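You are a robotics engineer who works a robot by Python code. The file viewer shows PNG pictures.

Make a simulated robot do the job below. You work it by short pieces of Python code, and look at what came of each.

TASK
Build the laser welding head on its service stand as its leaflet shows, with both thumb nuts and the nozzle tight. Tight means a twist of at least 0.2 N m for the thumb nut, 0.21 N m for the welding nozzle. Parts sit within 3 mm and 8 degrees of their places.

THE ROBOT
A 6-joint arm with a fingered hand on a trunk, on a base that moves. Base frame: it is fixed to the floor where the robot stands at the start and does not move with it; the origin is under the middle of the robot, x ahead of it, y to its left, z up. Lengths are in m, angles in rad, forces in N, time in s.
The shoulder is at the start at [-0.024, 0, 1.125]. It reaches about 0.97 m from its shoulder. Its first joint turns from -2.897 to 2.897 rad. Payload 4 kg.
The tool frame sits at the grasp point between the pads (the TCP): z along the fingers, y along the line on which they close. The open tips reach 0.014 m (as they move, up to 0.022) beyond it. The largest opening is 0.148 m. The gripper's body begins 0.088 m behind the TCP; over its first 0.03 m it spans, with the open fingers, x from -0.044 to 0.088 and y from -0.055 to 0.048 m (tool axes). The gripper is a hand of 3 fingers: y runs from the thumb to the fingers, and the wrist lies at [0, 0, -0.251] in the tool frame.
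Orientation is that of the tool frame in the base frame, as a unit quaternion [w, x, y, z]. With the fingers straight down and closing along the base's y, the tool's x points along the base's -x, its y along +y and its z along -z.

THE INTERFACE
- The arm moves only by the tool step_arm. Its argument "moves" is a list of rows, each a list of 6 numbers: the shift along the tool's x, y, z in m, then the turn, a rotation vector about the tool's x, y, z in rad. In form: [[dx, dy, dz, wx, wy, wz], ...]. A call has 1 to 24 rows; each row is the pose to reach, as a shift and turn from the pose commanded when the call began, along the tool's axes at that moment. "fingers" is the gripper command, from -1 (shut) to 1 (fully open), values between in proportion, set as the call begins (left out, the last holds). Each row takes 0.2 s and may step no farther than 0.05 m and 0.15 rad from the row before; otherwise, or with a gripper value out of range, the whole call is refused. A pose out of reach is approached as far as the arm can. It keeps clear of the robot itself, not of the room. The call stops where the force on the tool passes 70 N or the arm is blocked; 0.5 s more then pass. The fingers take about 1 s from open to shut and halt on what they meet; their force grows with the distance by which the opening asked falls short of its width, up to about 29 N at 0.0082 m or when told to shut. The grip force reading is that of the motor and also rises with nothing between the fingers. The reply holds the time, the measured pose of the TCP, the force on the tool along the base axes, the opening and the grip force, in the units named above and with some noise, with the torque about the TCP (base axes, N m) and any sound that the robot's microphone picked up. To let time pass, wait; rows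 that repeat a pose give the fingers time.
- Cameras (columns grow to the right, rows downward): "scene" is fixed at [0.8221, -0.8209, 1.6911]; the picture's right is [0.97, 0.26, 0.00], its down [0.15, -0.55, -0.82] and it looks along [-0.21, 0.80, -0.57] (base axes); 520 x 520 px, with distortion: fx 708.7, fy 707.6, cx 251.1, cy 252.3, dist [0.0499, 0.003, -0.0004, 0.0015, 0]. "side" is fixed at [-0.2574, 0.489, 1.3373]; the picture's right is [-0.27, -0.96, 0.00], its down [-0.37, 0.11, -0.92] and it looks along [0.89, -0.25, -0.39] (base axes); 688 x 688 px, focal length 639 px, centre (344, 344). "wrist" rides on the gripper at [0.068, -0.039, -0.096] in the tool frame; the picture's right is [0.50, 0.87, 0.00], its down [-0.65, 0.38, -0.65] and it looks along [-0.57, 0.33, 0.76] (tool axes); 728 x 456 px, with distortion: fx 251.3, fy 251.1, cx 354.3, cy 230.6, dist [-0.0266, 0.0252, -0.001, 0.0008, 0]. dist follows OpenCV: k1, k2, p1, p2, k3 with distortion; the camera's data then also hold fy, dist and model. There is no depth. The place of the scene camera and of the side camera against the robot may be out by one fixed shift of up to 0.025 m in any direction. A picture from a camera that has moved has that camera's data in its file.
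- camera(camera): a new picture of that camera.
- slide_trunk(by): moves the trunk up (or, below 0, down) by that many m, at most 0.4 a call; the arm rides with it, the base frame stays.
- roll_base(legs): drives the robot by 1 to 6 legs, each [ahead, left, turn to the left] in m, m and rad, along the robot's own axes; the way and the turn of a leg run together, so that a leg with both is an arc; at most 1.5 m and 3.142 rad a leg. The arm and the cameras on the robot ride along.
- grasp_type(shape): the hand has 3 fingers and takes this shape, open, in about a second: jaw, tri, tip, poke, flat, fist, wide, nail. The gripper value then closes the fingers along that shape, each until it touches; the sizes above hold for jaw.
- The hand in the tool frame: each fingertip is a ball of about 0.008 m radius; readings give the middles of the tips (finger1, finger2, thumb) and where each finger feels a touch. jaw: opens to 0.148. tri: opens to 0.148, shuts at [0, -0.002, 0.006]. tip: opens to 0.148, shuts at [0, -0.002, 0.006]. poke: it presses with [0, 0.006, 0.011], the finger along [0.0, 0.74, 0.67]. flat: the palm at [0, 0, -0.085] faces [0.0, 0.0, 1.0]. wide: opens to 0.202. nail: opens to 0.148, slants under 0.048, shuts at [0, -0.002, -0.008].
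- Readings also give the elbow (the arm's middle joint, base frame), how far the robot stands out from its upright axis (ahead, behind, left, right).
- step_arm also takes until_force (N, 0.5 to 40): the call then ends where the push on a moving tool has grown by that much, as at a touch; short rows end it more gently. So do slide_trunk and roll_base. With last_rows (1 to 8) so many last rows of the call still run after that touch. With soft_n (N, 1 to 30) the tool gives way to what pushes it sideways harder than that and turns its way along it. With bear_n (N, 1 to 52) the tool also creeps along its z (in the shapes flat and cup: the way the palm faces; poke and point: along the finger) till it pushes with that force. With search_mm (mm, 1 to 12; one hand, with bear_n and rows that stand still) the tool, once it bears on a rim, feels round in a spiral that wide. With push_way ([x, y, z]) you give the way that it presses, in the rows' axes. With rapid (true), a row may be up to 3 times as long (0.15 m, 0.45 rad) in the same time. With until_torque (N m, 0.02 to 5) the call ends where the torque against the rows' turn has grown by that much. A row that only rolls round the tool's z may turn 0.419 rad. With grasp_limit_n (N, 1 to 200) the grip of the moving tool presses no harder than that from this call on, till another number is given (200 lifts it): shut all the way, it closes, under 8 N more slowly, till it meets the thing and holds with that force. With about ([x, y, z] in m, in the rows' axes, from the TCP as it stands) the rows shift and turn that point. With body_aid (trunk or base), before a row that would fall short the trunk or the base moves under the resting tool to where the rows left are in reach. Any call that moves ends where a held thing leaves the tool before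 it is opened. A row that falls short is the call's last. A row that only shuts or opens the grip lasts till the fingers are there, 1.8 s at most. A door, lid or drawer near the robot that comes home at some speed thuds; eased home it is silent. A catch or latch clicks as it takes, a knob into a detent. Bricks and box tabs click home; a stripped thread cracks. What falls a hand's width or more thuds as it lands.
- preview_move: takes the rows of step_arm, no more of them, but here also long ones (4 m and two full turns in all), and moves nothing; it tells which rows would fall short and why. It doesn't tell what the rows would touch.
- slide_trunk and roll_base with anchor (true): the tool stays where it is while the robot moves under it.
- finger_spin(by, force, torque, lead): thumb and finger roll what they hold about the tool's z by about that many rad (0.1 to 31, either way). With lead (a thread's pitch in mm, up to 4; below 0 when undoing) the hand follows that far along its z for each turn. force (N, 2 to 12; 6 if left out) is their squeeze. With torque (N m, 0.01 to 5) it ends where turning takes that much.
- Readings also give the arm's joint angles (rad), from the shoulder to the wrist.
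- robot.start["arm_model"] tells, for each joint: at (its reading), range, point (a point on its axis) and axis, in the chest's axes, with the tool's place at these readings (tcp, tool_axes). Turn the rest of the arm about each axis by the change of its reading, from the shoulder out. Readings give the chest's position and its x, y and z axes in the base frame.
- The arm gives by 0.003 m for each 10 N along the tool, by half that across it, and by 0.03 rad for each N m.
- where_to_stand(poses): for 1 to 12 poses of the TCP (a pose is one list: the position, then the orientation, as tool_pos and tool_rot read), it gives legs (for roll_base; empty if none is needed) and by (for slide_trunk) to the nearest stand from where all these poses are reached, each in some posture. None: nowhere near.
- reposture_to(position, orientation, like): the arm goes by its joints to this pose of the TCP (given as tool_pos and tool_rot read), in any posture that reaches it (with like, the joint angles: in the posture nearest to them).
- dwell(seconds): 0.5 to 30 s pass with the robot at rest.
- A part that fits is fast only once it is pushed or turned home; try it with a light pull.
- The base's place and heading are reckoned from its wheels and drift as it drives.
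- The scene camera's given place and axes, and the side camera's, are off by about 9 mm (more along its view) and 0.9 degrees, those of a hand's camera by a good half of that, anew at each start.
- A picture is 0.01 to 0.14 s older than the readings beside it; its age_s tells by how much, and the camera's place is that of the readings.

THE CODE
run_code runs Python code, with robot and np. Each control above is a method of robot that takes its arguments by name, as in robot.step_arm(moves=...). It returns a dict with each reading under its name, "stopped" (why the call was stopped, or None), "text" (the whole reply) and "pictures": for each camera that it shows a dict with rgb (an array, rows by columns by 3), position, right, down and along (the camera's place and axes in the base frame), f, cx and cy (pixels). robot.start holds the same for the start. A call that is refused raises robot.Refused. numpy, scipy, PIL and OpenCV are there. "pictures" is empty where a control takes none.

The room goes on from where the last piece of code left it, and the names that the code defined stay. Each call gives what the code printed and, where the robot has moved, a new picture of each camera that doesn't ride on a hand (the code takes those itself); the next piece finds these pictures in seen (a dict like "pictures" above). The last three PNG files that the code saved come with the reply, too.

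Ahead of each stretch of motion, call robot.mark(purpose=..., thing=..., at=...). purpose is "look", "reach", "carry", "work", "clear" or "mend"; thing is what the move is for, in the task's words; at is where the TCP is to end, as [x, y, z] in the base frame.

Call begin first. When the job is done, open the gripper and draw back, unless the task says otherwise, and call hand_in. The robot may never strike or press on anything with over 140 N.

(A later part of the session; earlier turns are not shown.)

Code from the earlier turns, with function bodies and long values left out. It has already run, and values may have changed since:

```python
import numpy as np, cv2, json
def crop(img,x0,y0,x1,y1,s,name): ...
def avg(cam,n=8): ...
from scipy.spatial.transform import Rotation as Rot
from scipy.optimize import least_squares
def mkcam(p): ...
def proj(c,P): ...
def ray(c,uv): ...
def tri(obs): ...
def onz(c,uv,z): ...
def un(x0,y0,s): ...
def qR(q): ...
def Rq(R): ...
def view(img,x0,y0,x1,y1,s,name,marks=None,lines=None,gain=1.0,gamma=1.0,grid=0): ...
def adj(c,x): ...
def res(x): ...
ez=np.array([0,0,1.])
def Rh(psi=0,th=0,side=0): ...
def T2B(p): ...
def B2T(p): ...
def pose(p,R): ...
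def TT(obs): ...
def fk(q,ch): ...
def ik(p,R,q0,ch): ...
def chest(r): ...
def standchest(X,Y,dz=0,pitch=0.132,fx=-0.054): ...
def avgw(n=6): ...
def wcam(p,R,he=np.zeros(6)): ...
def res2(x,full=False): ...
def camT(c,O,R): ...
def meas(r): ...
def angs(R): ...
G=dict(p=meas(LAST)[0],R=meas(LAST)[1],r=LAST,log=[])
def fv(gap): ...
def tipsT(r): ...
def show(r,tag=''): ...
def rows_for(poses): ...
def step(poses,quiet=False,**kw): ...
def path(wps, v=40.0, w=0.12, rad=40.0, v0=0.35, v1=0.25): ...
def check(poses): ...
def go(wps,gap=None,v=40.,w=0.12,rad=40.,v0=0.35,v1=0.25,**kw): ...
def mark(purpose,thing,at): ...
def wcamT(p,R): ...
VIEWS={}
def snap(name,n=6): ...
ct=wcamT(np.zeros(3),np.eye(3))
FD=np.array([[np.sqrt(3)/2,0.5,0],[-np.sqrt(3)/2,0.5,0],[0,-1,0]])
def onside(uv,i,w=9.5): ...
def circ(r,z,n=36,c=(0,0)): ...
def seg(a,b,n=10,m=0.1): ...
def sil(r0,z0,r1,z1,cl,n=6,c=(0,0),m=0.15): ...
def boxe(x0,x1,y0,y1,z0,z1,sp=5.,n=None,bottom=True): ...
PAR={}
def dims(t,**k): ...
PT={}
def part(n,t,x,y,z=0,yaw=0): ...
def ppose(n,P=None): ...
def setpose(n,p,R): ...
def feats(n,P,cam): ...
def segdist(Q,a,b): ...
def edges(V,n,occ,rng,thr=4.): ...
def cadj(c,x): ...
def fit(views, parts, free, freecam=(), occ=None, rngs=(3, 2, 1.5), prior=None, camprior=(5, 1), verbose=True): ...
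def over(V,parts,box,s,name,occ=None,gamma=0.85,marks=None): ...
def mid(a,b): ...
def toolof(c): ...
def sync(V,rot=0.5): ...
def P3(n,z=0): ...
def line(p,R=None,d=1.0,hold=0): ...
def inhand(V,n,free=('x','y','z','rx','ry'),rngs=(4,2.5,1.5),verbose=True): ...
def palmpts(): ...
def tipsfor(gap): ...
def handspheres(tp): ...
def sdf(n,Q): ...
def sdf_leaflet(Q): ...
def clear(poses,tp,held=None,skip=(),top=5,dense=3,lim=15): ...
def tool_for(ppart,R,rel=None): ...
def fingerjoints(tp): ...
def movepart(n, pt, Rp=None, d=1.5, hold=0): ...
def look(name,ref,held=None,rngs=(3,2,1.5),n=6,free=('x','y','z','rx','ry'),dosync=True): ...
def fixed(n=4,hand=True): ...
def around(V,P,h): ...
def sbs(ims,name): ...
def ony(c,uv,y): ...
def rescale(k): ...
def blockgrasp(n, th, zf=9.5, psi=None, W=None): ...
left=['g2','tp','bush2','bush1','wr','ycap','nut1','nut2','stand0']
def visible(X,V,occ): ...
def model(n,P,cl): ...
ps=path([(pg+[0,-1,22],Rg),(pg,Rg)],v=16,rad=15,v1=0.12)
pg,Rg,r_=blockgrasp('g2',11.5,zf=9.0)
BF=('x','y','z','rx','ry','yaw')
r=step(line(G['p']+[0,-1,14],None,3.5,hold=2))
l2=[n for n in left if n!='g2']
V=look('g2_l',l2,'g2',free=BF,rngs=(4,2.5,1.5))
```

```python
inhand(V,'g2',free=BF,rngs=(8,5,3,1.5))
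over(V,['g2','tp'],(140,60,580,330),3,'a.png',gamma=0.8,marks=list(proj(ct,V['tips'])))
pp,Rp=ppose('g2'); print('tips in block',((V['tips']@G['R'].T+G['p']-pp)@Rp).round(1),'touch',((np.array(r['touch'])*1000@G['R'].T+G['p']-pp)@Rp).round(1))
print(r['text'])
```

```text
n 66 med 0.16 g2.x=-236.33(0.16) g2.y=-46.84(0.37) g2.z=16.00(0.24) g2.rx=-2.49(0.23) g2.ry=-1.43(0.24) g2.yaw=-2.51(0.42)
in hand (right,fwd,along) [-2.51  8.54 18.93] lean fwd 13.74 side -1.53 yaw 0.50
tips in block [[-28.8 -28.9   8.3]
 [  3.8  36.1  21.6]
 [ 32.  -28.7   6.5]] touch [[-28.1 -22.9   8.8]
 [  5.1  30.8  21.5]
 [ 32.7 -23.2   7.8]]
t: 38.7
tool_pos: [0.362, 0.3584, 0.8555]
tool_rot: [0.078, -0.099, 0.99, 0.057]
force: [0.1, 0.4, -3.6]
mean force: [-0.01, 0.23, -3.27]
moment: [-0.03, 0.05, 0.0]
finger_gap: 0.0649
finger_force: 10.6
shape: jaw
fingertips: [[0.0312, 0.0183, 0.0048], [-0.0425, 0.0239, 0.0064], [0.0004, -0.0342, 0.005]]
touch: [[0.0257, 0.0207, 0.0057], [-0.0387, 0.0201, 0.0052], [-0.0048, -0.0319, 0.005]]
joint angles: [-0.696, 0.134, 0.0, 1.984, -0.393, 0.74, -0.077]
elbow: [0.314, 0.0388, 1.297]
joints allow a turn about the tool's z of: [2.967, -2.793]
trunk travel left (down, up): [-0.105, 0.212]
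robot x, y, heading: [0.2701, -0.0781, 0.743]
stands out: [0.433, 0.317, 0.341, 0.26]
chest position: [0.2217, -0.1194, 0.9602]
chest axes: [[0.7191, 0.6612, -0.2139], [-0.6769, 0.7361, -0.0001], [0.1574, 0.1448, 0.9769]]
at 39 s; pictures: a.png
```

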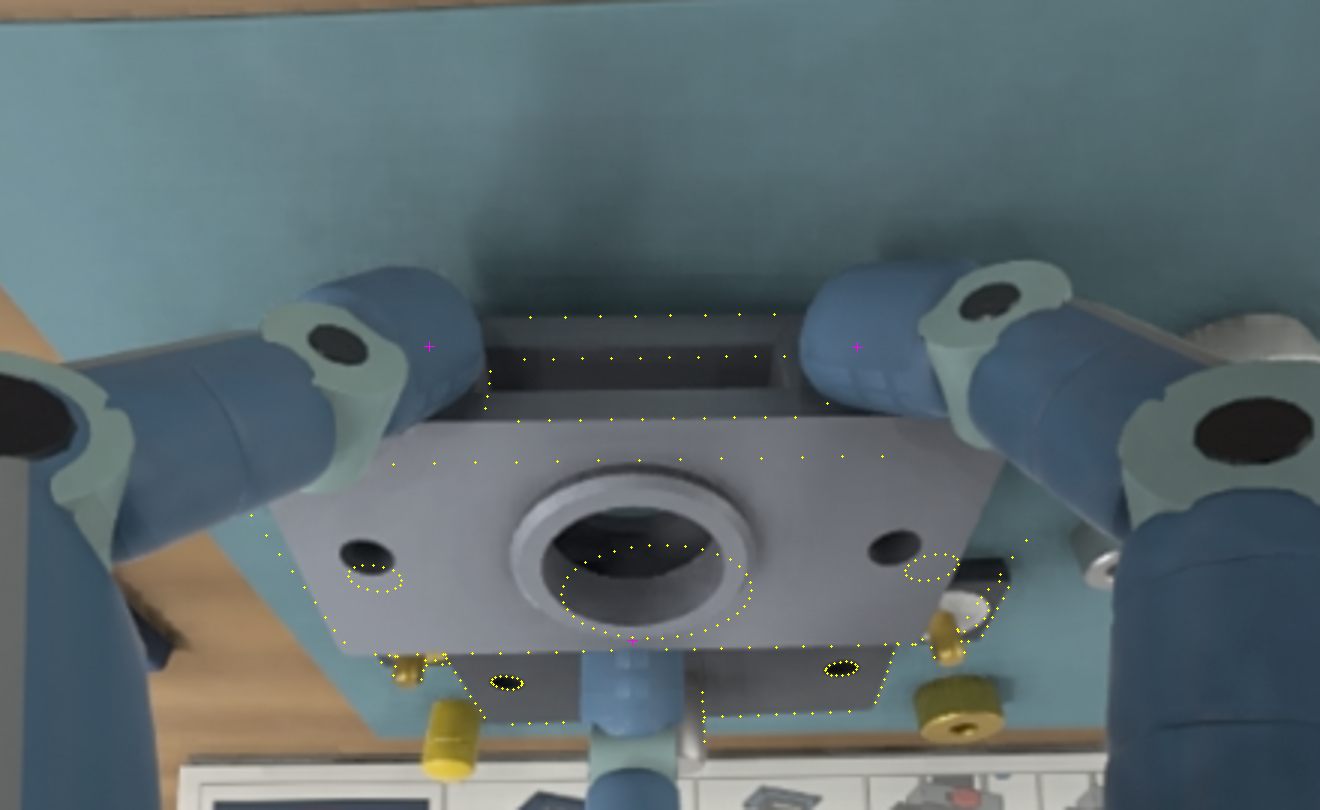

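```python
def pnp(V,n,pairs,sig=(6,6,6,8,8,8)):
    ks=[n+'.'+a for a in BF]; x0=np.array([PAR[k] for k in ks]); X=np.array([a for a,b in pairs],float); U=np.array([b for a,b in pairs],float)
    def f(x):
        P=dict(PAR); P.update(zip(ks,x)); p,R=ppose(n,P); return np.r_[(proj(V['cam'],X@R.T+p)-U).ravel()/0.5,(x-x0)/np.array(sig)]
    s=least_squares(f,x0); PAR.update(zip(ks,s.x)); p,R=toolof(V['cam']); pp,Rp=ppose(n); G['rel']=(R.T@(pp-p),R.T@Rp); print('pnp',s.x.round(1),np.abs(s.fun).max().round(1))
u3=un(140,60,3); H=PAR['grey.H']
pnp(V,'g2',[((44,0,H),u3(368,557)),((-44,0,H),u3(895,548)),((56,28,H),u3(343,652)),((0,0,H+4.1),u3(634,575))])
inhand(V,'g2',free=BF,rngs=(4,2.5,1.5))
over(V,['g2'],(140,100,580,330),2.5,'a.png',gamma=0.8,marks=list(proj(ct,V['tips'])))
pp,Rp=ppose('g2'); print('tips in block',((V['tips']@G['R'].T+G['p']-pp)@Rp).round(1),'touch',((np.array(r['touch'])*1000@G['R'].T+G['p']-pp)@Rp).round(1))
```

```text
pnp [-232.4  -39.9    9.8    4.8   -1.9   -2.8] 1.2
n 142 med 0.2 g2.x=-232.29(0.08) g2.y=-38.95(0.21) g2.z=9.96(0.11) g2.rx=6.99(0.19) g2.ry=-1.66(0.18) g2.yaw=-2.24(0.24)
in hand (right,fwd,along) [ 1.16 15.26 26.44] lean fwd 4.26 side -1.27 yaw 0.62
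tips in block [[-32.5 -34.3  19.9]
 [  0.2  31.9  22.4]
 [ 28.3 -34.5  18.3]] touch [[-31.8 -28.3  19.4]
 [  1.6  26.6  23.2]
 [ 29.  -28.9  18.7]]
at 39 s; pictures: a.png
```

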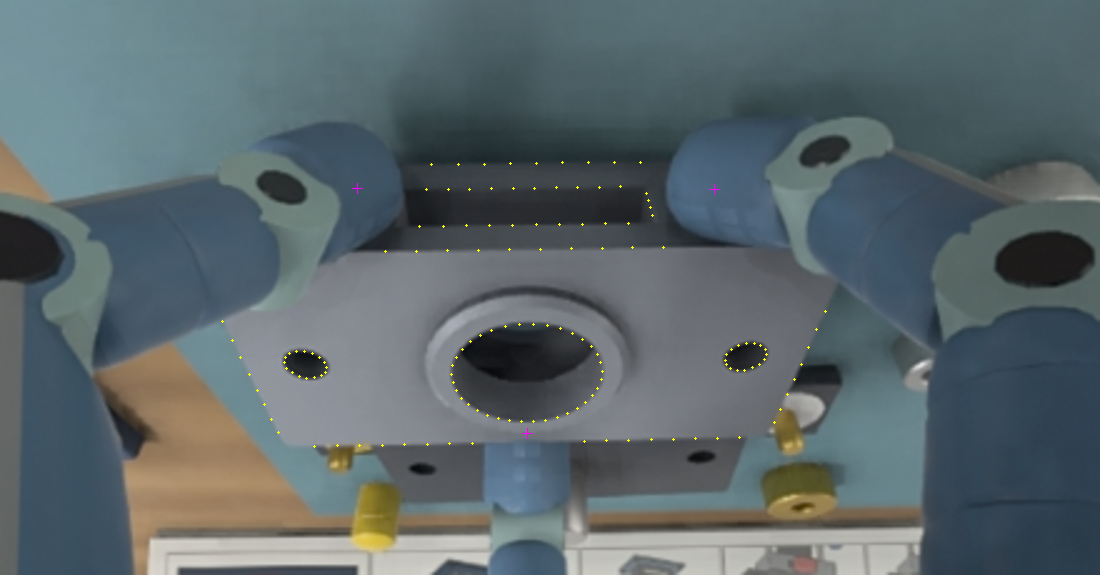

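```python
mark('mend','grey drawer block',(-234,-57,20))
Rl=Rot.from_euler('z',-2.4,degrees=True).as_matrix()
r=step(movepart('g2',(-233,-43,2.5),Rl,d=3))
ps=line(G['p']+[0,0,-4.5],None,0.9); r=step(ps,until_force=4)
r=step([(G['p'],G['R'])],fingers=fv(88))
G.pop('rel',None); setpose('g2',np.array([-233,-43,0.]),Rl)
V=look('g2_m',l2,rngs=(5,3,1.5)); fit([V],['g2'],['g2.x','g2.y','g2.yaw'],rngs=(6,4,2.5,1.5))
over(V,['g2'],(140,100,580,330),2,'a.png',gamma=0.8,marks=list(proj(ct,V['tips']))); print(r['fingertips'])
```

```text
t 39.6 p [-233.6  -57.9   26.5] ang [-2.93  4.38 -1.38] cmd [-234.5  -60.1   27.7] F [-0.5 -0.6 -3.4] M [-0.04 -0.   -0.03] gap 64.3 ff 7.8 stop None {'touch': [[0.0254, 0.0209, 0.0051], [-0.0387, 0.0211, 0.005], [-0.0045, -0.032, 0.0049]], "joints allow a turn about the tool's z of": [3.142, -2.618]}
 t 41.4 p [-233.7  -57.3   22.8] ang [-2.93  4.38 -1.38] cmd [-233.7  -57.3   22.8] F [-0.1 -0.2 -1.5] M [-0.08 -0.    0.  ] gap 64.3 ff 8.8 stop stopped in row 5: the force on the tool changed by as much as was asked; the commanded pose now lies on the row's line, as far along as the tool got {'touch': [[0.0265, 0.0209, 0.0041], [-0.0389, 0.0223, 0.0047], [-0.0051, -0.0318, 0.0052]], "joints allow a turn about the tool's z of": [3.142, -2.618], 'stopped in row 5': "the force on the tool changed by as much as was asked; the commanded pose now lies on the row's line, as far along as the tool got"}
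 t 42.7 p [-233.8  -57.4   22.5] ang [-3.04  4.44 -1.48] cmd [-233.7  -57.3   22.8] F [-0.4 -0.6  0.6] M [-0.01 -0.01  0.01] gap 90.7 ff 0.0 stop None {'mean force': [-0.37, -0.36, 0.28], "joints allow a turn about the tool's z of": [3.142, -2.618]}
g2_m meas [-233.8  -57.4   22.5] [-3.04  4.44 -1.48] from cam [-232.9  -57.4   23.3] [-2.97  4.54 -1.39] cmd [-233.7  -57.3   22.8] [-2.93  4.38 -1.38]
n 358 med 0.18 
  cam 0 [-0.53 -2.05  1.81  0.12 -0.18  0.07] [0.32 0.14 0.2  0.06 0.05 0.07]
vision [-233.92  -59.21   24.83] [-2.9   4.58 -1.24] minus meas [-0.15 -1.83  2.3 ] minus cmd [-0.22 -1.91  2.  ]
n 171 med 0.22 g2.x=-232.78(0.06) g2.y=-41.81(0.05) g2.yaw=-2.25(0.10)
[[0.046, 0.0262, 0.0058], [-0.0471, 0.0267, 0.0062], [0.0, -0.0522, 0.0064]]
at 43 s; pictures: scene, side, a.png
```

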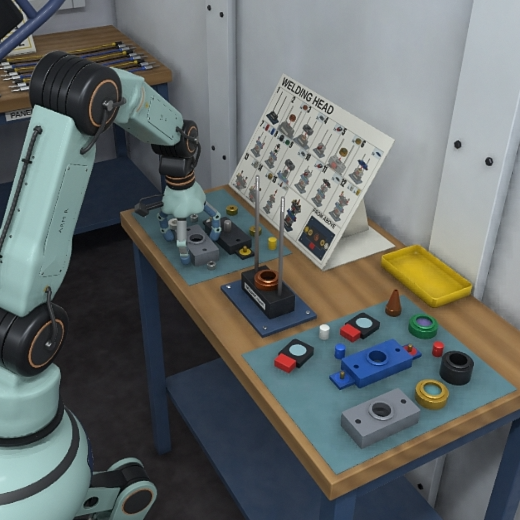

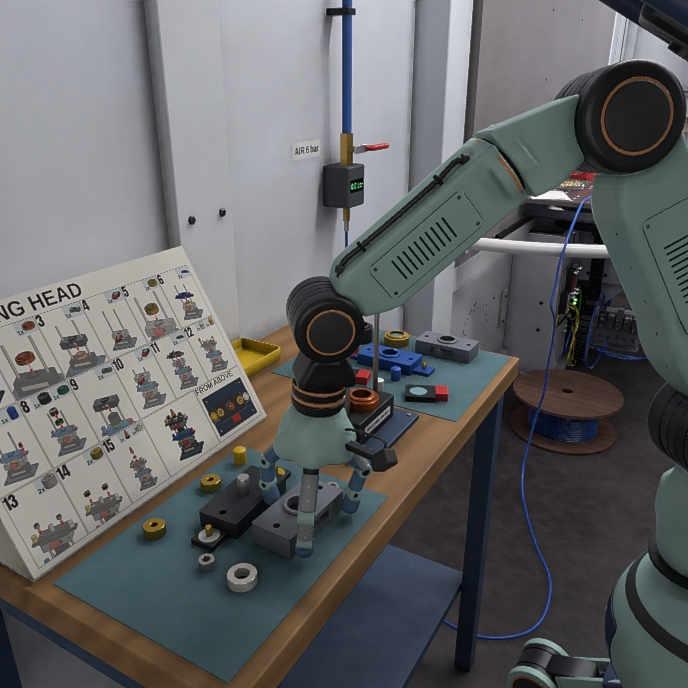

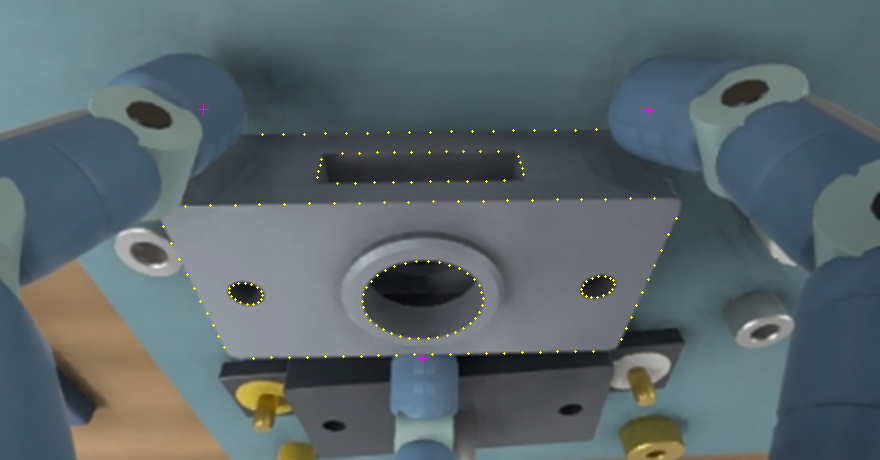

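```python
pg,Rg,r_=blockgrasp('g2',12,zf=9.3); pg=pg+Rot.from_euler('z',PAR['g2.yaw'],degrees=True).as_matrix()@[0,-0.5,0]
r=step(line(pg,Rg,1.5),fingers=fv(85))
V=look('g2_n',l2); print(pg); print((V['tips']@G['R'].T+G['p']).round(1))
```

```text
t 43.9 p [-233.   -54.5   19.4] ang [-2.07 11.71 -0.27] cmd [-233.3  -56.2   20. ] F [0.4 0.1 0.6] M [ 0.01 -0.02  0.01] gap 85.6 ff 0.1 stop None {"joints allow a turn about the tool's z of": [2.967, -2.967]}
g2_n meas [-233.   -54.5   19.4] [-2.07 11.71 -0.27] from cam [-234.   -55.3   18.8] [-1.96 11.78 -0.36] cmd [-233.3  -56.2   20. ] [-2.25 12.   -0.  ]
n 327 med 0.19 
  cam 0 [ 0.08 -0.89  1.06 -0.01  0.01  0.28] [0.36 0.15 0.22 0.06 0.05 0.08]
vision [-233.76  -56.61   20.71] [-1.81 11.82 -0.22] minus meas [-0.8  -2.07  1.29] minus cmd [-0.41 -0.37  0.68]
[-233.3489  -56.2423   20.0367]
[[-278.2  -79.4    9.7]
 [-232.    -5.7   25.2]
 [-190.2  -81.8   10.6]]
at 44 s; pictures: scene, side
```

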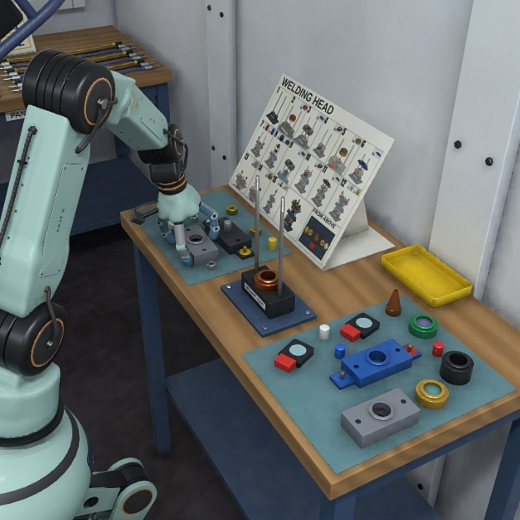

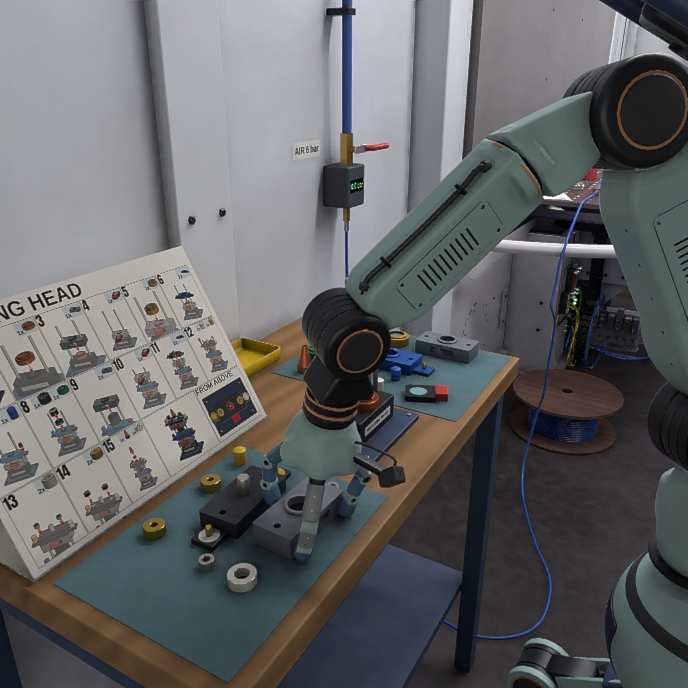

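```python
def contacts(V,n):
    pp,Rp=ppose(n); p,R=toolof(V['cam']); print('tips in part',((V['tips']@R.T+p-pp)@Rp).round(1).tolist(),'touch',[None if t is None else ((R@np.array(t)*1000+p-pp)@Rp).round(1).tolist() for t in V['r'].get('touch',[])])
r=step(line(pg+[0,0,-0.6],Rg,0.7,hold=3),fingers=-1,grasp_limit_n=7); print(r['fingertips'])
V=look('g2_o',l2); inhand(V,'g2',free=BF,rngs=(5,3,1.5)); contacts(V,'g2')
```

```text
t 45.4 p [-232.9  -54.9   19.3] ang [-2.53 12.06 -0.21] cmd [-233.3  -56.2   19.4] F [-0.3 -2.1  1.6] M [-0.12  0.12  0.  ] gap 68.4 ff 0.1 stop None {'mean force': [-2.05, -1.49, 2.47], 'touch': [[0.0369, 0.0189, 0.014], [-0.0381, 0.0216, 0.0048], [-0.0047, -0.0358, 0.0082]], "joints allow a turn about the tool's z of": [2.967, -2.967]}
[[0.0369, 0.0215, 0.0058], [-0.044, 0.0254, 0.0061], [-0.0003, -0.0404, 0.0066]]
g2_o meas [-232.9  -54.9   19.3] [-2.53 12.06 -0.21] from cam [-233.2  -54.1   18. ] [-2.38 11.97 -0.3 ] cmd [-233.3  -56.2   19.4] [-2.25 12.    0.  ]
n 301 med 0.19 
  cam 0 [-0.36 -1.22  0.91  0.02 -0.18 -0.01] [0.37 0.16 0.26 0.07 0.05 0.08]
vision [-233.34  -56.74   20.09] [-2.38 12.03  0.02] minus meas [-0.46 -1.85  0.76] minus cmd [ 0.01 -0.5   0.65]
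n 151 med 0.18 g2.x=-232.78(0.07) g2.y=-40.38(0.20) g2.z=-0.06(0.10) g2.rx=0.05(0.14) g2.ry=0.07(0.13) g2.yaw=-1.70(0.20)
in hand (right,fwd,along) [-0.12 11.81 23.12] lean fwd 11.98 side 0.09 yaw 0.65
tips in part [[-37.4, -35.5, 10.0], [0.5, 34.6, 24.7], [34.8, -34.9, 9.6]] touch [[-35.1, -35.0, 1.7], [0.8, 27.5, 24.6], [33.1, -28.6, 9.3]]
at 45 s; pictures: scene, side
```

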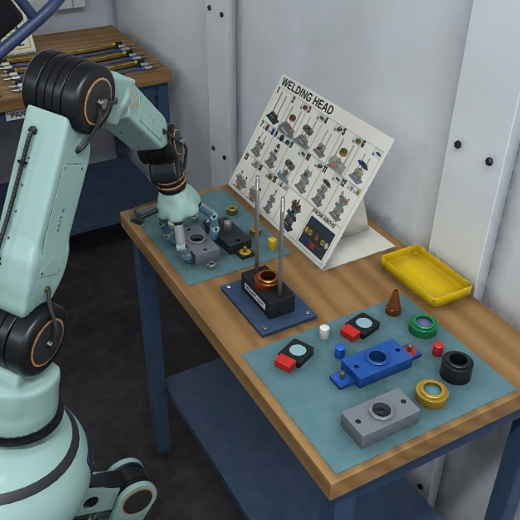

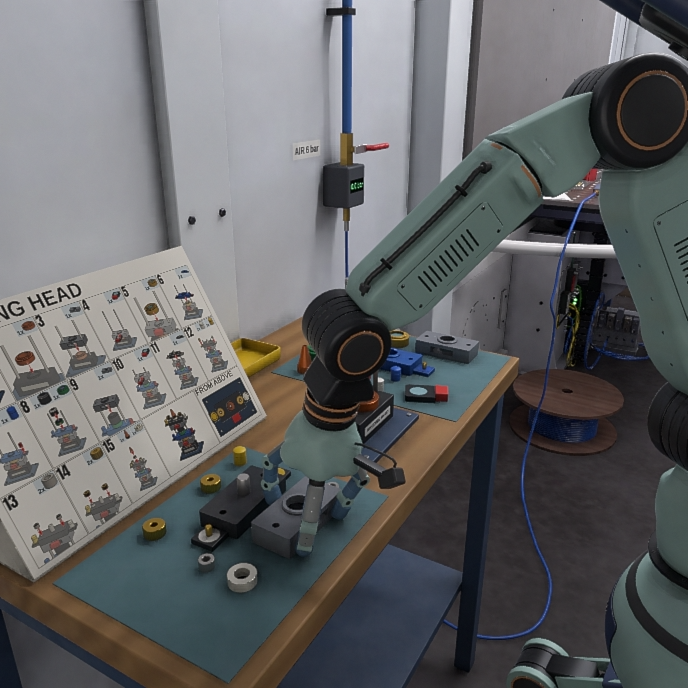

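```python
r=robot.dwell(seconds=1.0); G['r']=r; show(r); print(r['fingertips'])
V=look('g2_o2',l2,'g2',free=BF,rngs=(5,3,1.5)); contacts(V,'g2')
```

```text
t 46.4 p [-233.2  -54.6   19. ] ang [-2.53 12.15 -0.14] cmd [-233.3  -56.7   20.1] F [-1.2 -2.9  1.7] M [-0.1   0.03  0.02] gap 65.4 ff 0.0 stop None {'mean force': [-2.33, -0.57, 1.41], 'touch': [[0.0314, 0.0186, 0.0103], [-0.0396, 0.0217, 0.0052], [-0.0057, -0.0354, 0.0083]]}
[[0.0333, 0.0172, 0.0061], [-0.0454, 0.0261, 0.0054], [-0.0004, -0.0379, 0.0057]]
g2_o2 meas [-233.2  -54.6   19. ] [-2.53 12.15 -0.14] from cam [-233.5  -53.2   17.7] [-2.43 12.18 -0.29] cmd [-233.3  -56.7   20.1] [-2.38 12.02 -0.08]
n 286 med 0.18 
  cam 0 [-0.35 -0.73  0.39 -0.01 -0.12  0.16] [0.36 0.17 0.27 0.08 0.05 0.08]
n 146 med 0.16 g2.x=-232.80(0.07) g2.y=-38.60(0.21) g2.z=-0.01(0.11) g2.rx=-0.03(0.15) g2.ry=0.07(0.14) g2.yaw=-1.17(0.22)
in hand (right,fwd,along) [ 0.29 13.21 23.07] lean fwd 12.15 side 0.03 yaw 1.06
vision [-233.77  -56.34   19.77] [-2.27 12.11 -0.04] minus meas [-0.6  -1.73  0.75] minus cmd [-0.43  0.4  -0.31]
tips in part [[-32.5, -35.7, 9.5], [0.5, 34.6, 25.5], [32.1, -35.4, 10.3]] touch [[-32.7, -32.5, 5.9], [1.2, 27.4, 24.2], [32.7, -29.1, 9.0]]
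at 46 s; pictures: scene, side
```

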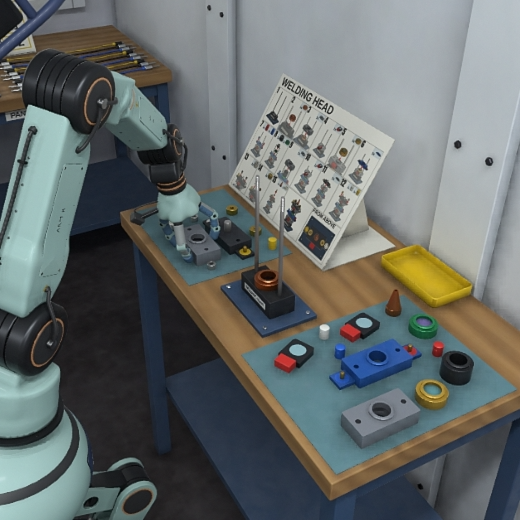

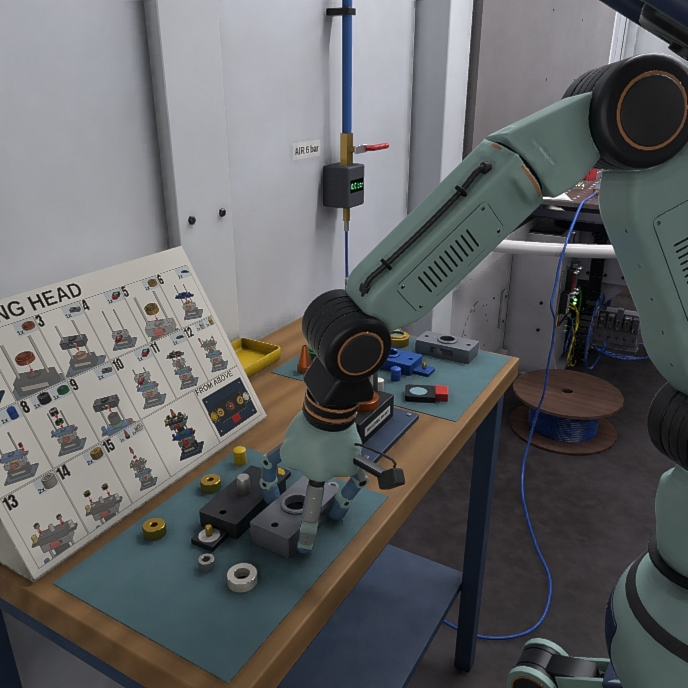

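```python
def rad(r): 
    t=np.array(r['fingertips'])*1000; return np.c_[(t*FD).sum(1),(t*np.cross(ez,FD)).sum(1),t[:,2]].round(1).tolist()
r=step([(G['p']+[0,0,0.3],G['R'])]*2,grasp_limit_n=13); print(rad(r))
r=robot.dwell(seconds=0.7); G['r']=r; show(r); print(rad(r))
V=look('g2_o3',l2,'g2',free=BF,rngs=(6,4,2.5,1.5)); contacts(V,'g2')
over(V,['g2'],(140,100,580,330),2,'a.png',gamma=0.8,marks=list(proj(ct,V['tips'])))
```

```text
t 47.3 p [-232.9  -54.5   19.5] ang [-2.41 12.15 -0.13] cmd [-233.8  -56.3   20.1] F [-1.5 -1.9  1.9] M [-0.03  0.03  0.04] gap 64.3 ff 0.1 stop None {'touch': [[0.0274, 0.0178, 0.0099], [-0.0412, 0.0229, 0.0042], [0.0034, -0.0407, 0.0144]], "joints allow a turn about the tool's z of": [2.967, -2.967]}
[[34.7, -1.5, 6.4], [53.5, 0.4, 6.3], [37.9, -0.4, 5.7]]
 t 48.0 p [-233.2  -55.2   19.1] ang [-2.53 12.06 -0.21] cmd [-233.8  -56.3   20.1] F [-1.2 -1.9 -0.2] M [-0.1   0.04 -0.02] gap 57.8 ff 12.6 stop None {'mean force': [-1.54, -0.57, 1.12], 'touch': [[0.0183, 0.0084, 0.0116], [-0.0403, 0.0236, 0.0049], [-0.004, -0.0276, 0.0048]]}
[[22.1, -5.3, 2.5], [51.7, -1.0, 5.9], [30.0, 0.7, 4.2]]
g2_o3 meas [-233.2  -55.2   19.1] [-2.53 12.06 -0.21] from cam [-234.2  -54.3   17.4] [-2.37 12.11 -0.27] cmd [-233.8  -56.3   20.1] [-2.36 12.11 -0.11]
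n 261 med 0.18 
  cam 0 [-0.1  -1.34 -0.56  0.02 -0.18  0.14] [0.37 0.17 0.28 0.07 0.05 0.08]
n 121 med 0.21 g2.x=-232.84(0.08) g2.y=-37.20(0.25) g2.z=-0.02(0.12) g2.rx=0.15(0.16) g2.ry=-0.13(0.15) g2.yaw=-1.43(0.27)
in hand (right,fwd,along) [ 0.19 15.42 22.6 ] lean fwd 11.97 side -0.14 yaw 0.84
vision [-233.81  -56.99   18.84] [-2.26 12.12 -0.01] minus meas [-0.65 -1.82 -0.29] minus cmd [-0.04 -0.66 -1.24]
tips in part [[-17.2, -34.3, 13.3], [-0.6, 32.1, 23.9], [25.0, -34.5, 11.5]] touch [[-17.0, -28.5, 5.2], [-0.0, 26.9, 23.8], [25.3, -29.3, 12.0]]
at 48 s; pictures: scene, side, a.png
```

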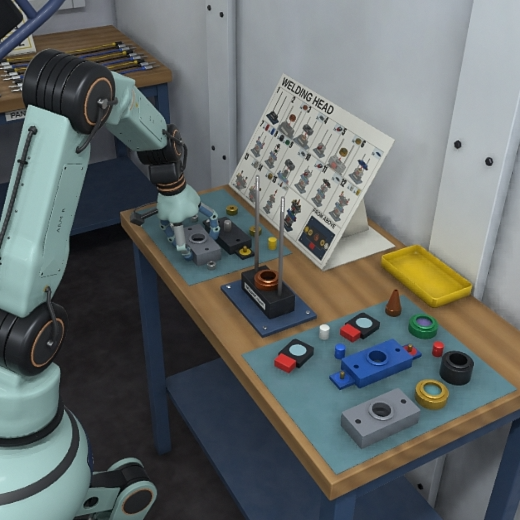

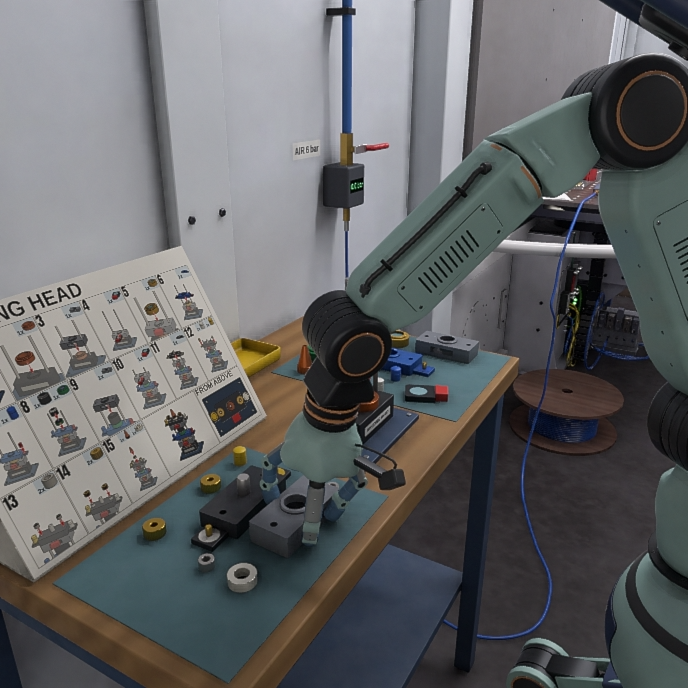

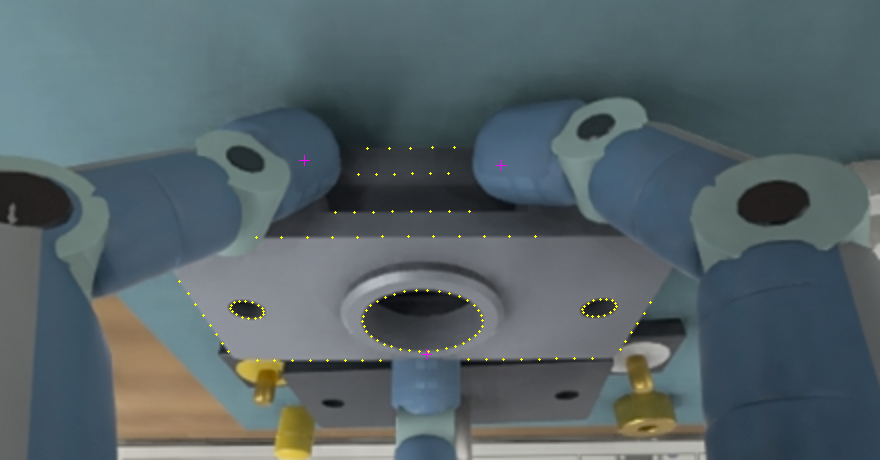

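```python
mark('carry','grey drawer block',(0,-20,81))
r=step(line(G['p']+[0,-1,12],None,3,hold=2)); print(rad(r))
V=look('g2_l2',l2,'g2',free=BF,rngs=(6,4,2.5,1.5)); contacts(V,'g2')
over(V,['g2'],(140,100,580,330),2,'a.png',gamma=0.8,marks=list(proj(ct,V['tips'])))
```

```text
t 49.7 p [-232.3  -53.9   31.4] ang [-2.53 12.15 -0.14] cmd [-233.8  -58.    30.8] F [-0.4 -0.3 -2.8] M [-0.07  0.01  0.  ] gap 53.0 ff 12.8 stop None {'mean force': [-0.15, 0.14, -2.83], 'touch': [[0.0162, 0.0039, 0.0096], [-0.0401, 0.0237, 0.0048], [-0.0048, -0.0255, 0.0069]], "joints allow a turn about the tool's z of": [2.967, -2.967]}
[[19.0, -8.9, 2.0], [51.7, -1.0, 5.9], [25.7, 0.4, 3.2]]
g2_l2 meas [-232.3  -53.9   31.4] [-2.53 12.15 -0.14] from cam [-233.4  -55.    29.8] [-2.32 12.06 -0.19] cmd [-233.8  -58.    30.8] [-2.34 12.11 -0.11]
n 228 med 0.18 
  cam 0 [-0.21  0.27  1.12  0.03 -0.16  0.1 ] [0.39 0.13 0.28 0.07 0.07 0.07]
n 116 med 0.22 g2.x=-231.80(0.08) g2.y=-35.13(0.25) g2.z=11.86(0.12) g2.rx=3.12(0.19) g2.ry=-0.16(0.17) g2.yaw=1.27(0.27)
in hand (right,fwd,along) [ 0.94 16.51 24.07] lean fwd 9.02 side -0.03 yaw 3.51
vision [-233.59  -56.27   31.92] [-2.27 12.14  0.01] minus meas [-1.26 -2.38  0.5 ] minus cmd [0.23 1.72 1.08]
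tips in part [[-15.2, -35.9, 16.5], [0.1, 32.0, 23.5], [19.1, -33.9, 16.0]] touch [[-14.3, -29.7, 9.8], [0.3, 26.7, 23.8], [21.8, -28.9, 13.0]]
at 50 s; pictures: scene, side, a.png
```

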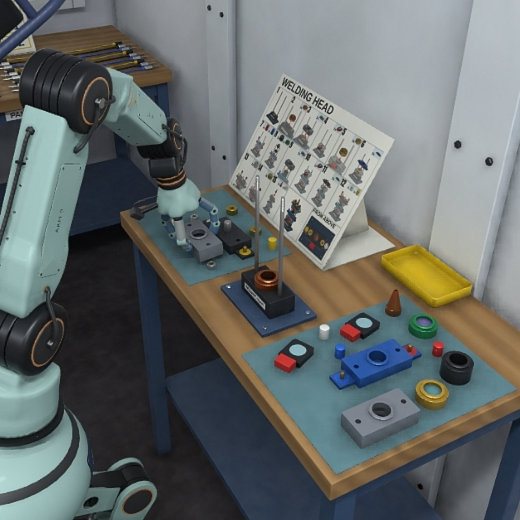

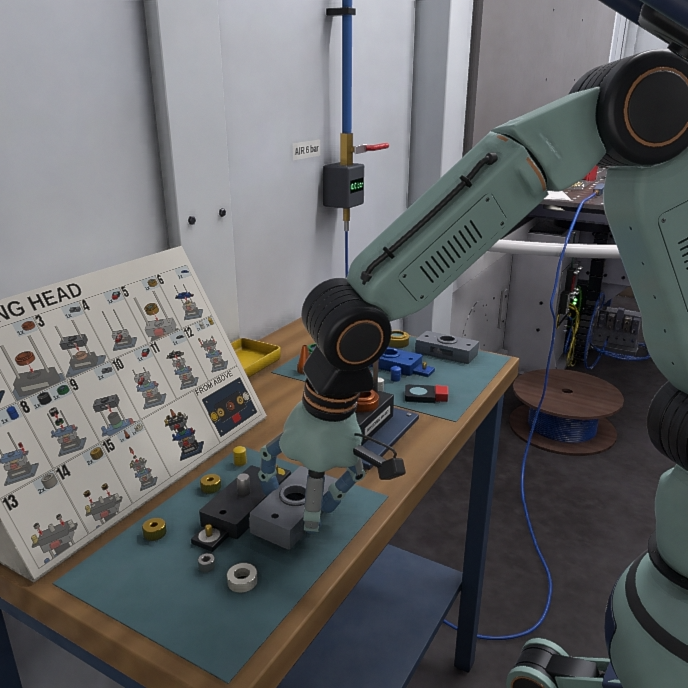

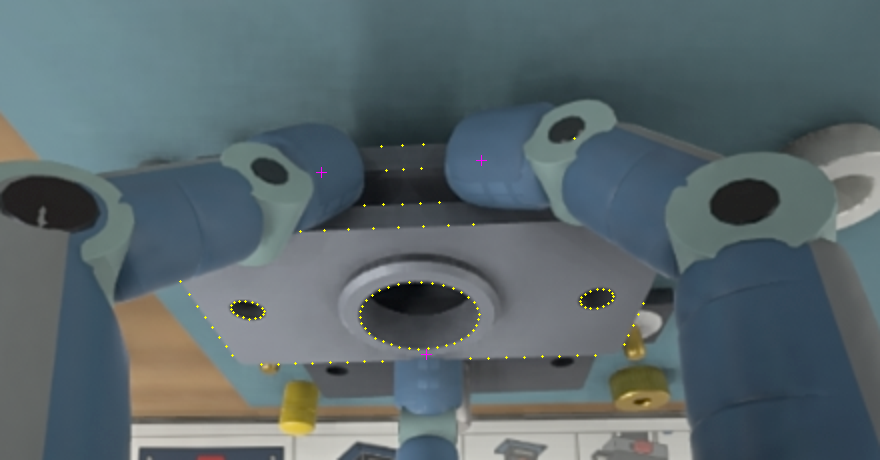

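```python
r=robot.dwell(seconds=2); G['r']=r; show(r); print(rad(r))
V=look('g2_l3',l2,'g2',free=BF,rngs=(6,4,2.5,1.5)); contacts(V,'g2')
```

```text
t 51.7 p [-232.3  -53.9   31.3] ang [-2.53 12.15 -0.14] cmd [-233.6  -56.3   31.9] F [-0.3 -0.3 -2.9] M [-0.06  0.01 -0.01] gap 53.0 ff 13.4 stop None {'mean force': [0.03, 0.05, -3.16], 'touch': [[0.0165, 0.0051, 0.0099], [-0.0409, 0.0243, 0.0049], [-0.0056, -0.0253, 0.0071]]}
[[19.0, -8.9, 2.0], [51.7, -1.0, 5.9], [25.7, 0.4, 3.2]]
g2_l3 meas [-232.3  -53.9   31.3] [-2.53 12.15 -0.14] from cam [-233.3  -55.1   29.7] [-2.33 12.05 -0.19] cmd [-233.6  -56.3   31.9] [-2.33 12.12 -0.07]
n 232 med 0.18 
  cam 0 [-0.12 -0.69  0.39 -0.   -0.13  0.08] [0.39 0.14 0.28 0.07 0.07 0.07]
n 115 med 0.25 g2.x=-231.48(0.08) g2.y=-35.13(0.26) g2.z=11.77(0.13) g2.rx=3.07(0.19) g2.ry=-0.03(0.17) g2.yaw=1.21(0.29)
in hand (right,fwd,along) [ 1.03 16.51 23.98] lean fwd 9.04 side 0.09 yaw 3.45
vision [-233.36  -56.24   31.75] [-2.3  12.11  0.  ] minus meas [-1.03 -2.35  0.43] minus cmd [ 0.23  0.03 -0.17]
tips in part [[-15.3, -35.9, 16.4], [-0.1, 32.0, 23.4], [19.0, -33.8, 15.9]] touch [[-15.5, -29.2, 9.4], [0.0, 27.7, 23.7], [22.0, -28.1, 12.9]]
at 52 s; pictures: scene, side
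```

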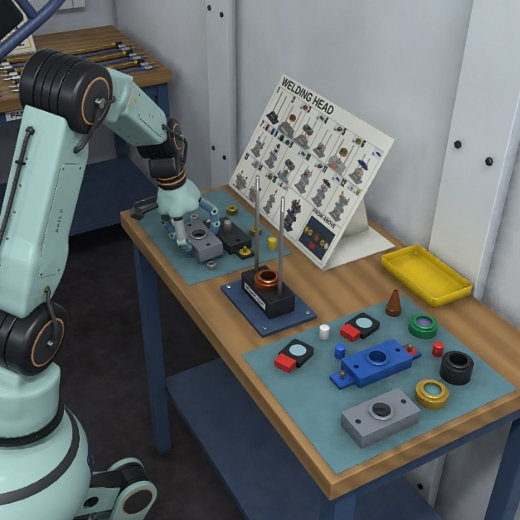

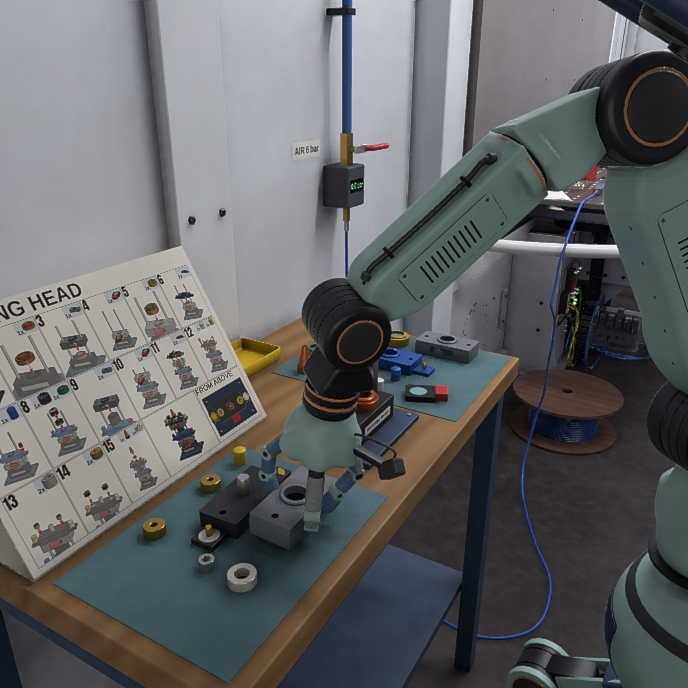

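```python
ZT=PAR['stand0.z']+PAR['stand.rt']; print('rod top',ZT)
def hand_for(ppart,Rp=np.eye(3)):
    R=Rp@G['rel'][1].T; return np.asarray(ppart,float)-R@G['rel'][0],R
print('bottom',clear([hand_for((0,0,z)) for z in (200,150,100,61)],V['tips'],top=4))
ph,R=hand_for((0,0,ZT+9))
wps=[(G['p']+[5,-8,70],R),((-120,-60,ph[2]+5),R),((-40,-30,ph[2]+14),R),(ph,R)]
ps=path(wps,v=36,rad=60); print(check(ps),angs(R)); print(clear(ps,V['tips'],'g2',top=5,lim=25))
r=go(wps,v=36,rad=60,v0=0.25,v1=0.15)
V=look('g2_r',['stand0','cu'],'g2',free=BF,rngs=(5,3,2,1.5))
over(V,['g2','stand0','cu'],(150,0,570,300),3,'a.png',gamma=0.75)
```

```text
rod top 258.17171908779227
bottom palm-stand0 1.6@1; t2-cu 11.3@3; t0-cu 12.1@3
{'n': 14, 'err': np.float64(0.0), 'margin': array([2.16, 1.28, 0.57, 2.45, 0.57, 2.08]), 'q6': np.float64(0.72), 'dq': np.float64(0.12), 'end': array([-0.09, -0.16,  1.53, -0.04,  1.4 , -0.92])} [-3.5   9.04  0.09]
HELD-stand0 11.4@12; HELD-bush2 14.6@0; HELD-tp 16.8@0; HELD-mat 22.7@0; t1-tp 23.3@0
 t 55.2 p [ -1.8 -19.  287.2] ang [-3.48  9.1   0.28] cmd [ -2.3 -20.  288.3] F [-0.1 -0.4 -3.6] M [-0.06  0.01  0.03] gap 52.9 ff 12.9 stop None {'touch': [[0.0148, 0.0053, 0.0016], [-0.0392, 0.0248, 0.005], [-0.0053, -0.0253, 0.0057]], "joints allow a turn about the tool's z of": [3.84, -2.094]}
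g2_r meas [ -1.8 -19.  287.2] [-3.48  9.1   0.28] from cam [ -1.1 -18.2 287.8] [-3.51  9.1   0.19] cmd [ -2.3 -20.  288.3] [-3.5   9.04  0.09]
n 354 med 0.2 
  cam 0 [ 0.16 -0.48  1.47  0.07 -0.12  0.19] [0.44 0.42 0.57 0.09 0.05 0.15]
n 117 med 0.24 g2.x=0.17(0.08) g2.y=0.25(0.22) g2.z=268.27(0.12) g2.rx=-0.42(0.18) g2.ry=0.22(0.16) g2.yaw=0.87(0.26)
in hand (right,fwd,along) [ 0.8  16.48 24.21] lean fwd 9.59 side 0.50 yaw 4.05
vision [ -1.9  -19.79 289.55] [-3.29  9.16  0.3 ] minus meas [-0.11 -0.81  2.32] minus cmd [0.39 0.18 1.29]
at 55 s; pictures: scene, side, a.png
```

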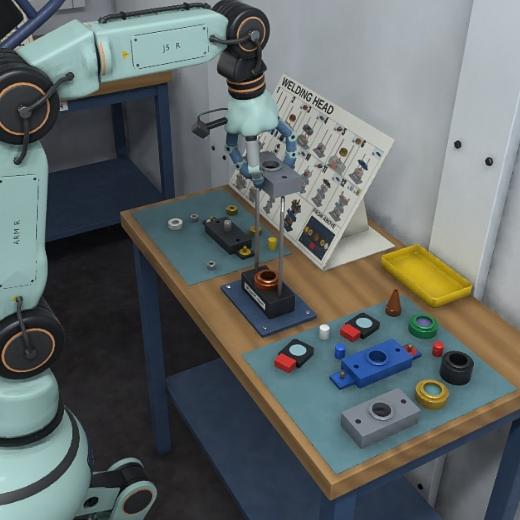

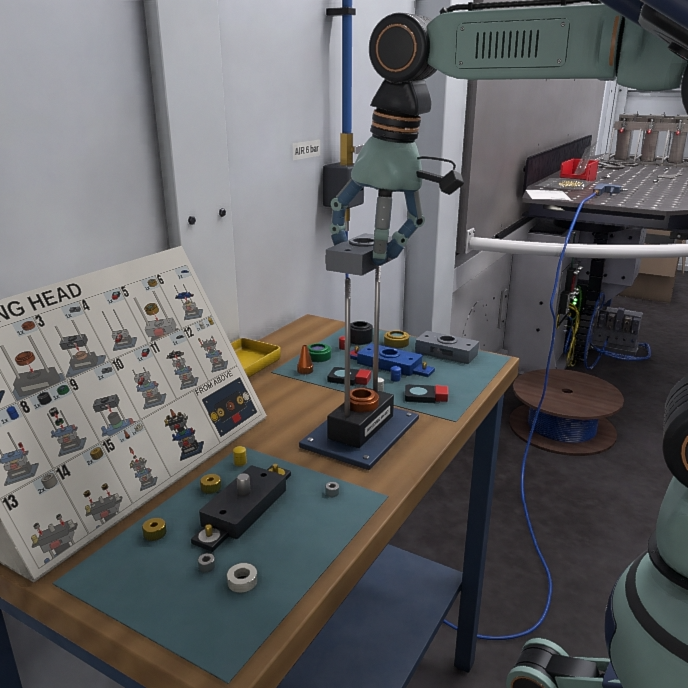

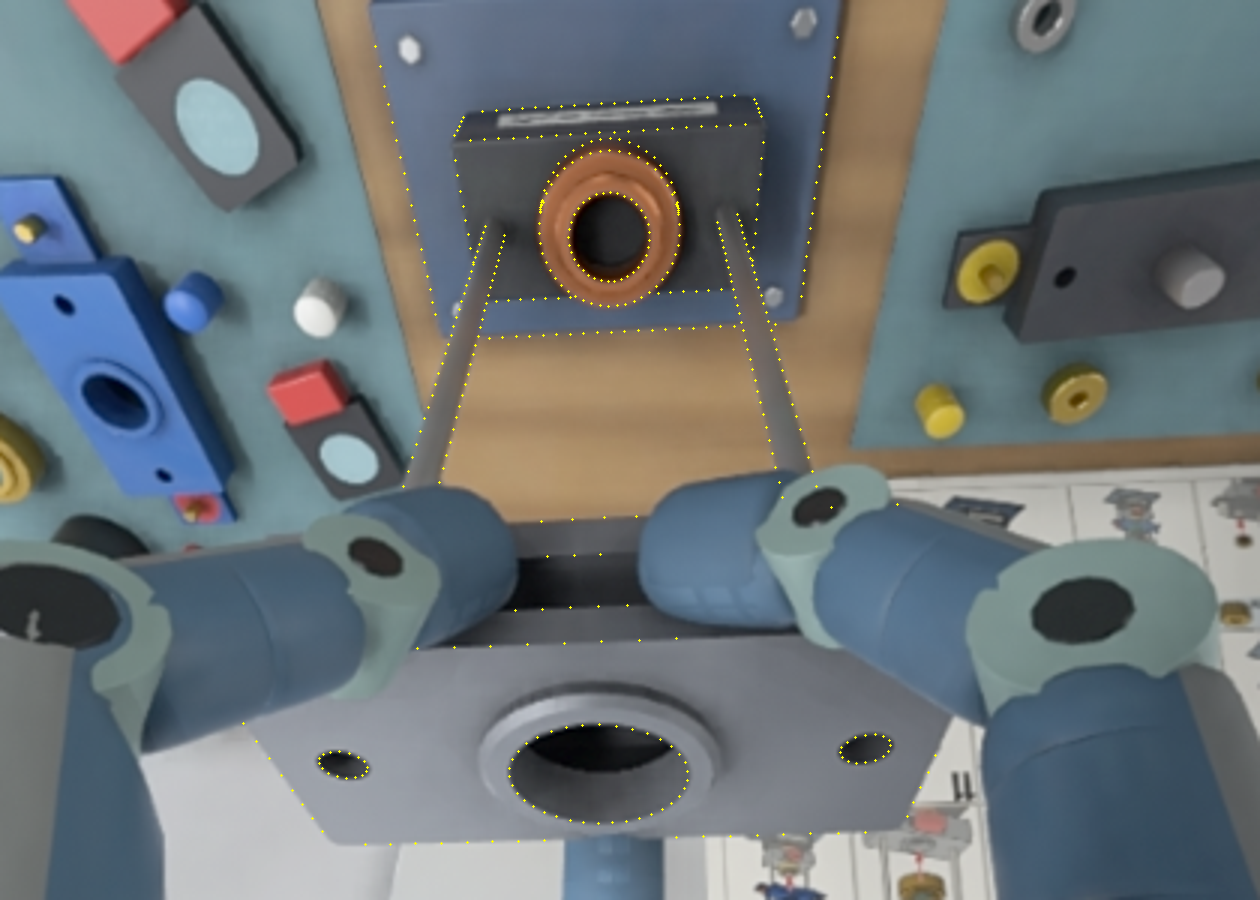

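```python
ref=['stand0','cu','bl','dr1','dr2','tp','wcap','bcap','ycap','nut2','bush2']
FS,FDv=fixed(6)
fit([(V,ref+['g2'])],None,['g2.'+a for a in BF],freecam=[0],rngs=(2,1.5,1.2),camprior=(2,0.4))
sv={k:PAR[k] for k in PAR if k.startswith('g2.')}
fit([FS,FDv],['g2'],['g2.'+a for a in BF],rngs=(2,1.5,1.2)); PAR.update(sv)
fit([(V,ref+['g2']),(FS,['g2']),(FDv,['g2'])],None,['g2.'+a for a in BF],freecam=[0],rngs=(1.5,1.2),camprior=(2,0.4))
sbs([over(F,['g2','stand0'],around(F,(0,0,265),42),7.5,None,gamma=0.8) for F in (FS,FDv)],'a.png')
```

```text
n 1304 med 0.16 g2.x=0.29(0.12) g2.y=0.02(0.30) g2.z=268.78(0.16) g2.rx=-0.38(0.19) g2.ry=0.27(0.16) g2.yaw=0.91(0.26)
  cam 0 [ 0.26 -0.32  0.43  0.05  0.06  0.03] [0.13 0.29 0.17 0.05 0.02 0.01]
n 215 med 0.11 g2.x=-0.15(0.38) g2.y=0.70(0.22) g2.z=268.61(0.11) g2.rx=-0.60(0.32) g2.ry=0.01(0.20) g2.yaw=0.74(0.28)
n 1517 med 0.16 g2.x=0.11(0.11) g2.y=0.54(0.16) g2.z=268.72(0.09) g2.rx=-0.37(0.16) g2.ry=-0.09(0.10) g2.yaw=0.61(0.16)
  cam 0 [-0.04  0.43  0.19 -0.07 -0.   -0.  ] [0.12 0.17 0.09 0.03 0.02 0.01]
at 55 s; pictures: a.png
```

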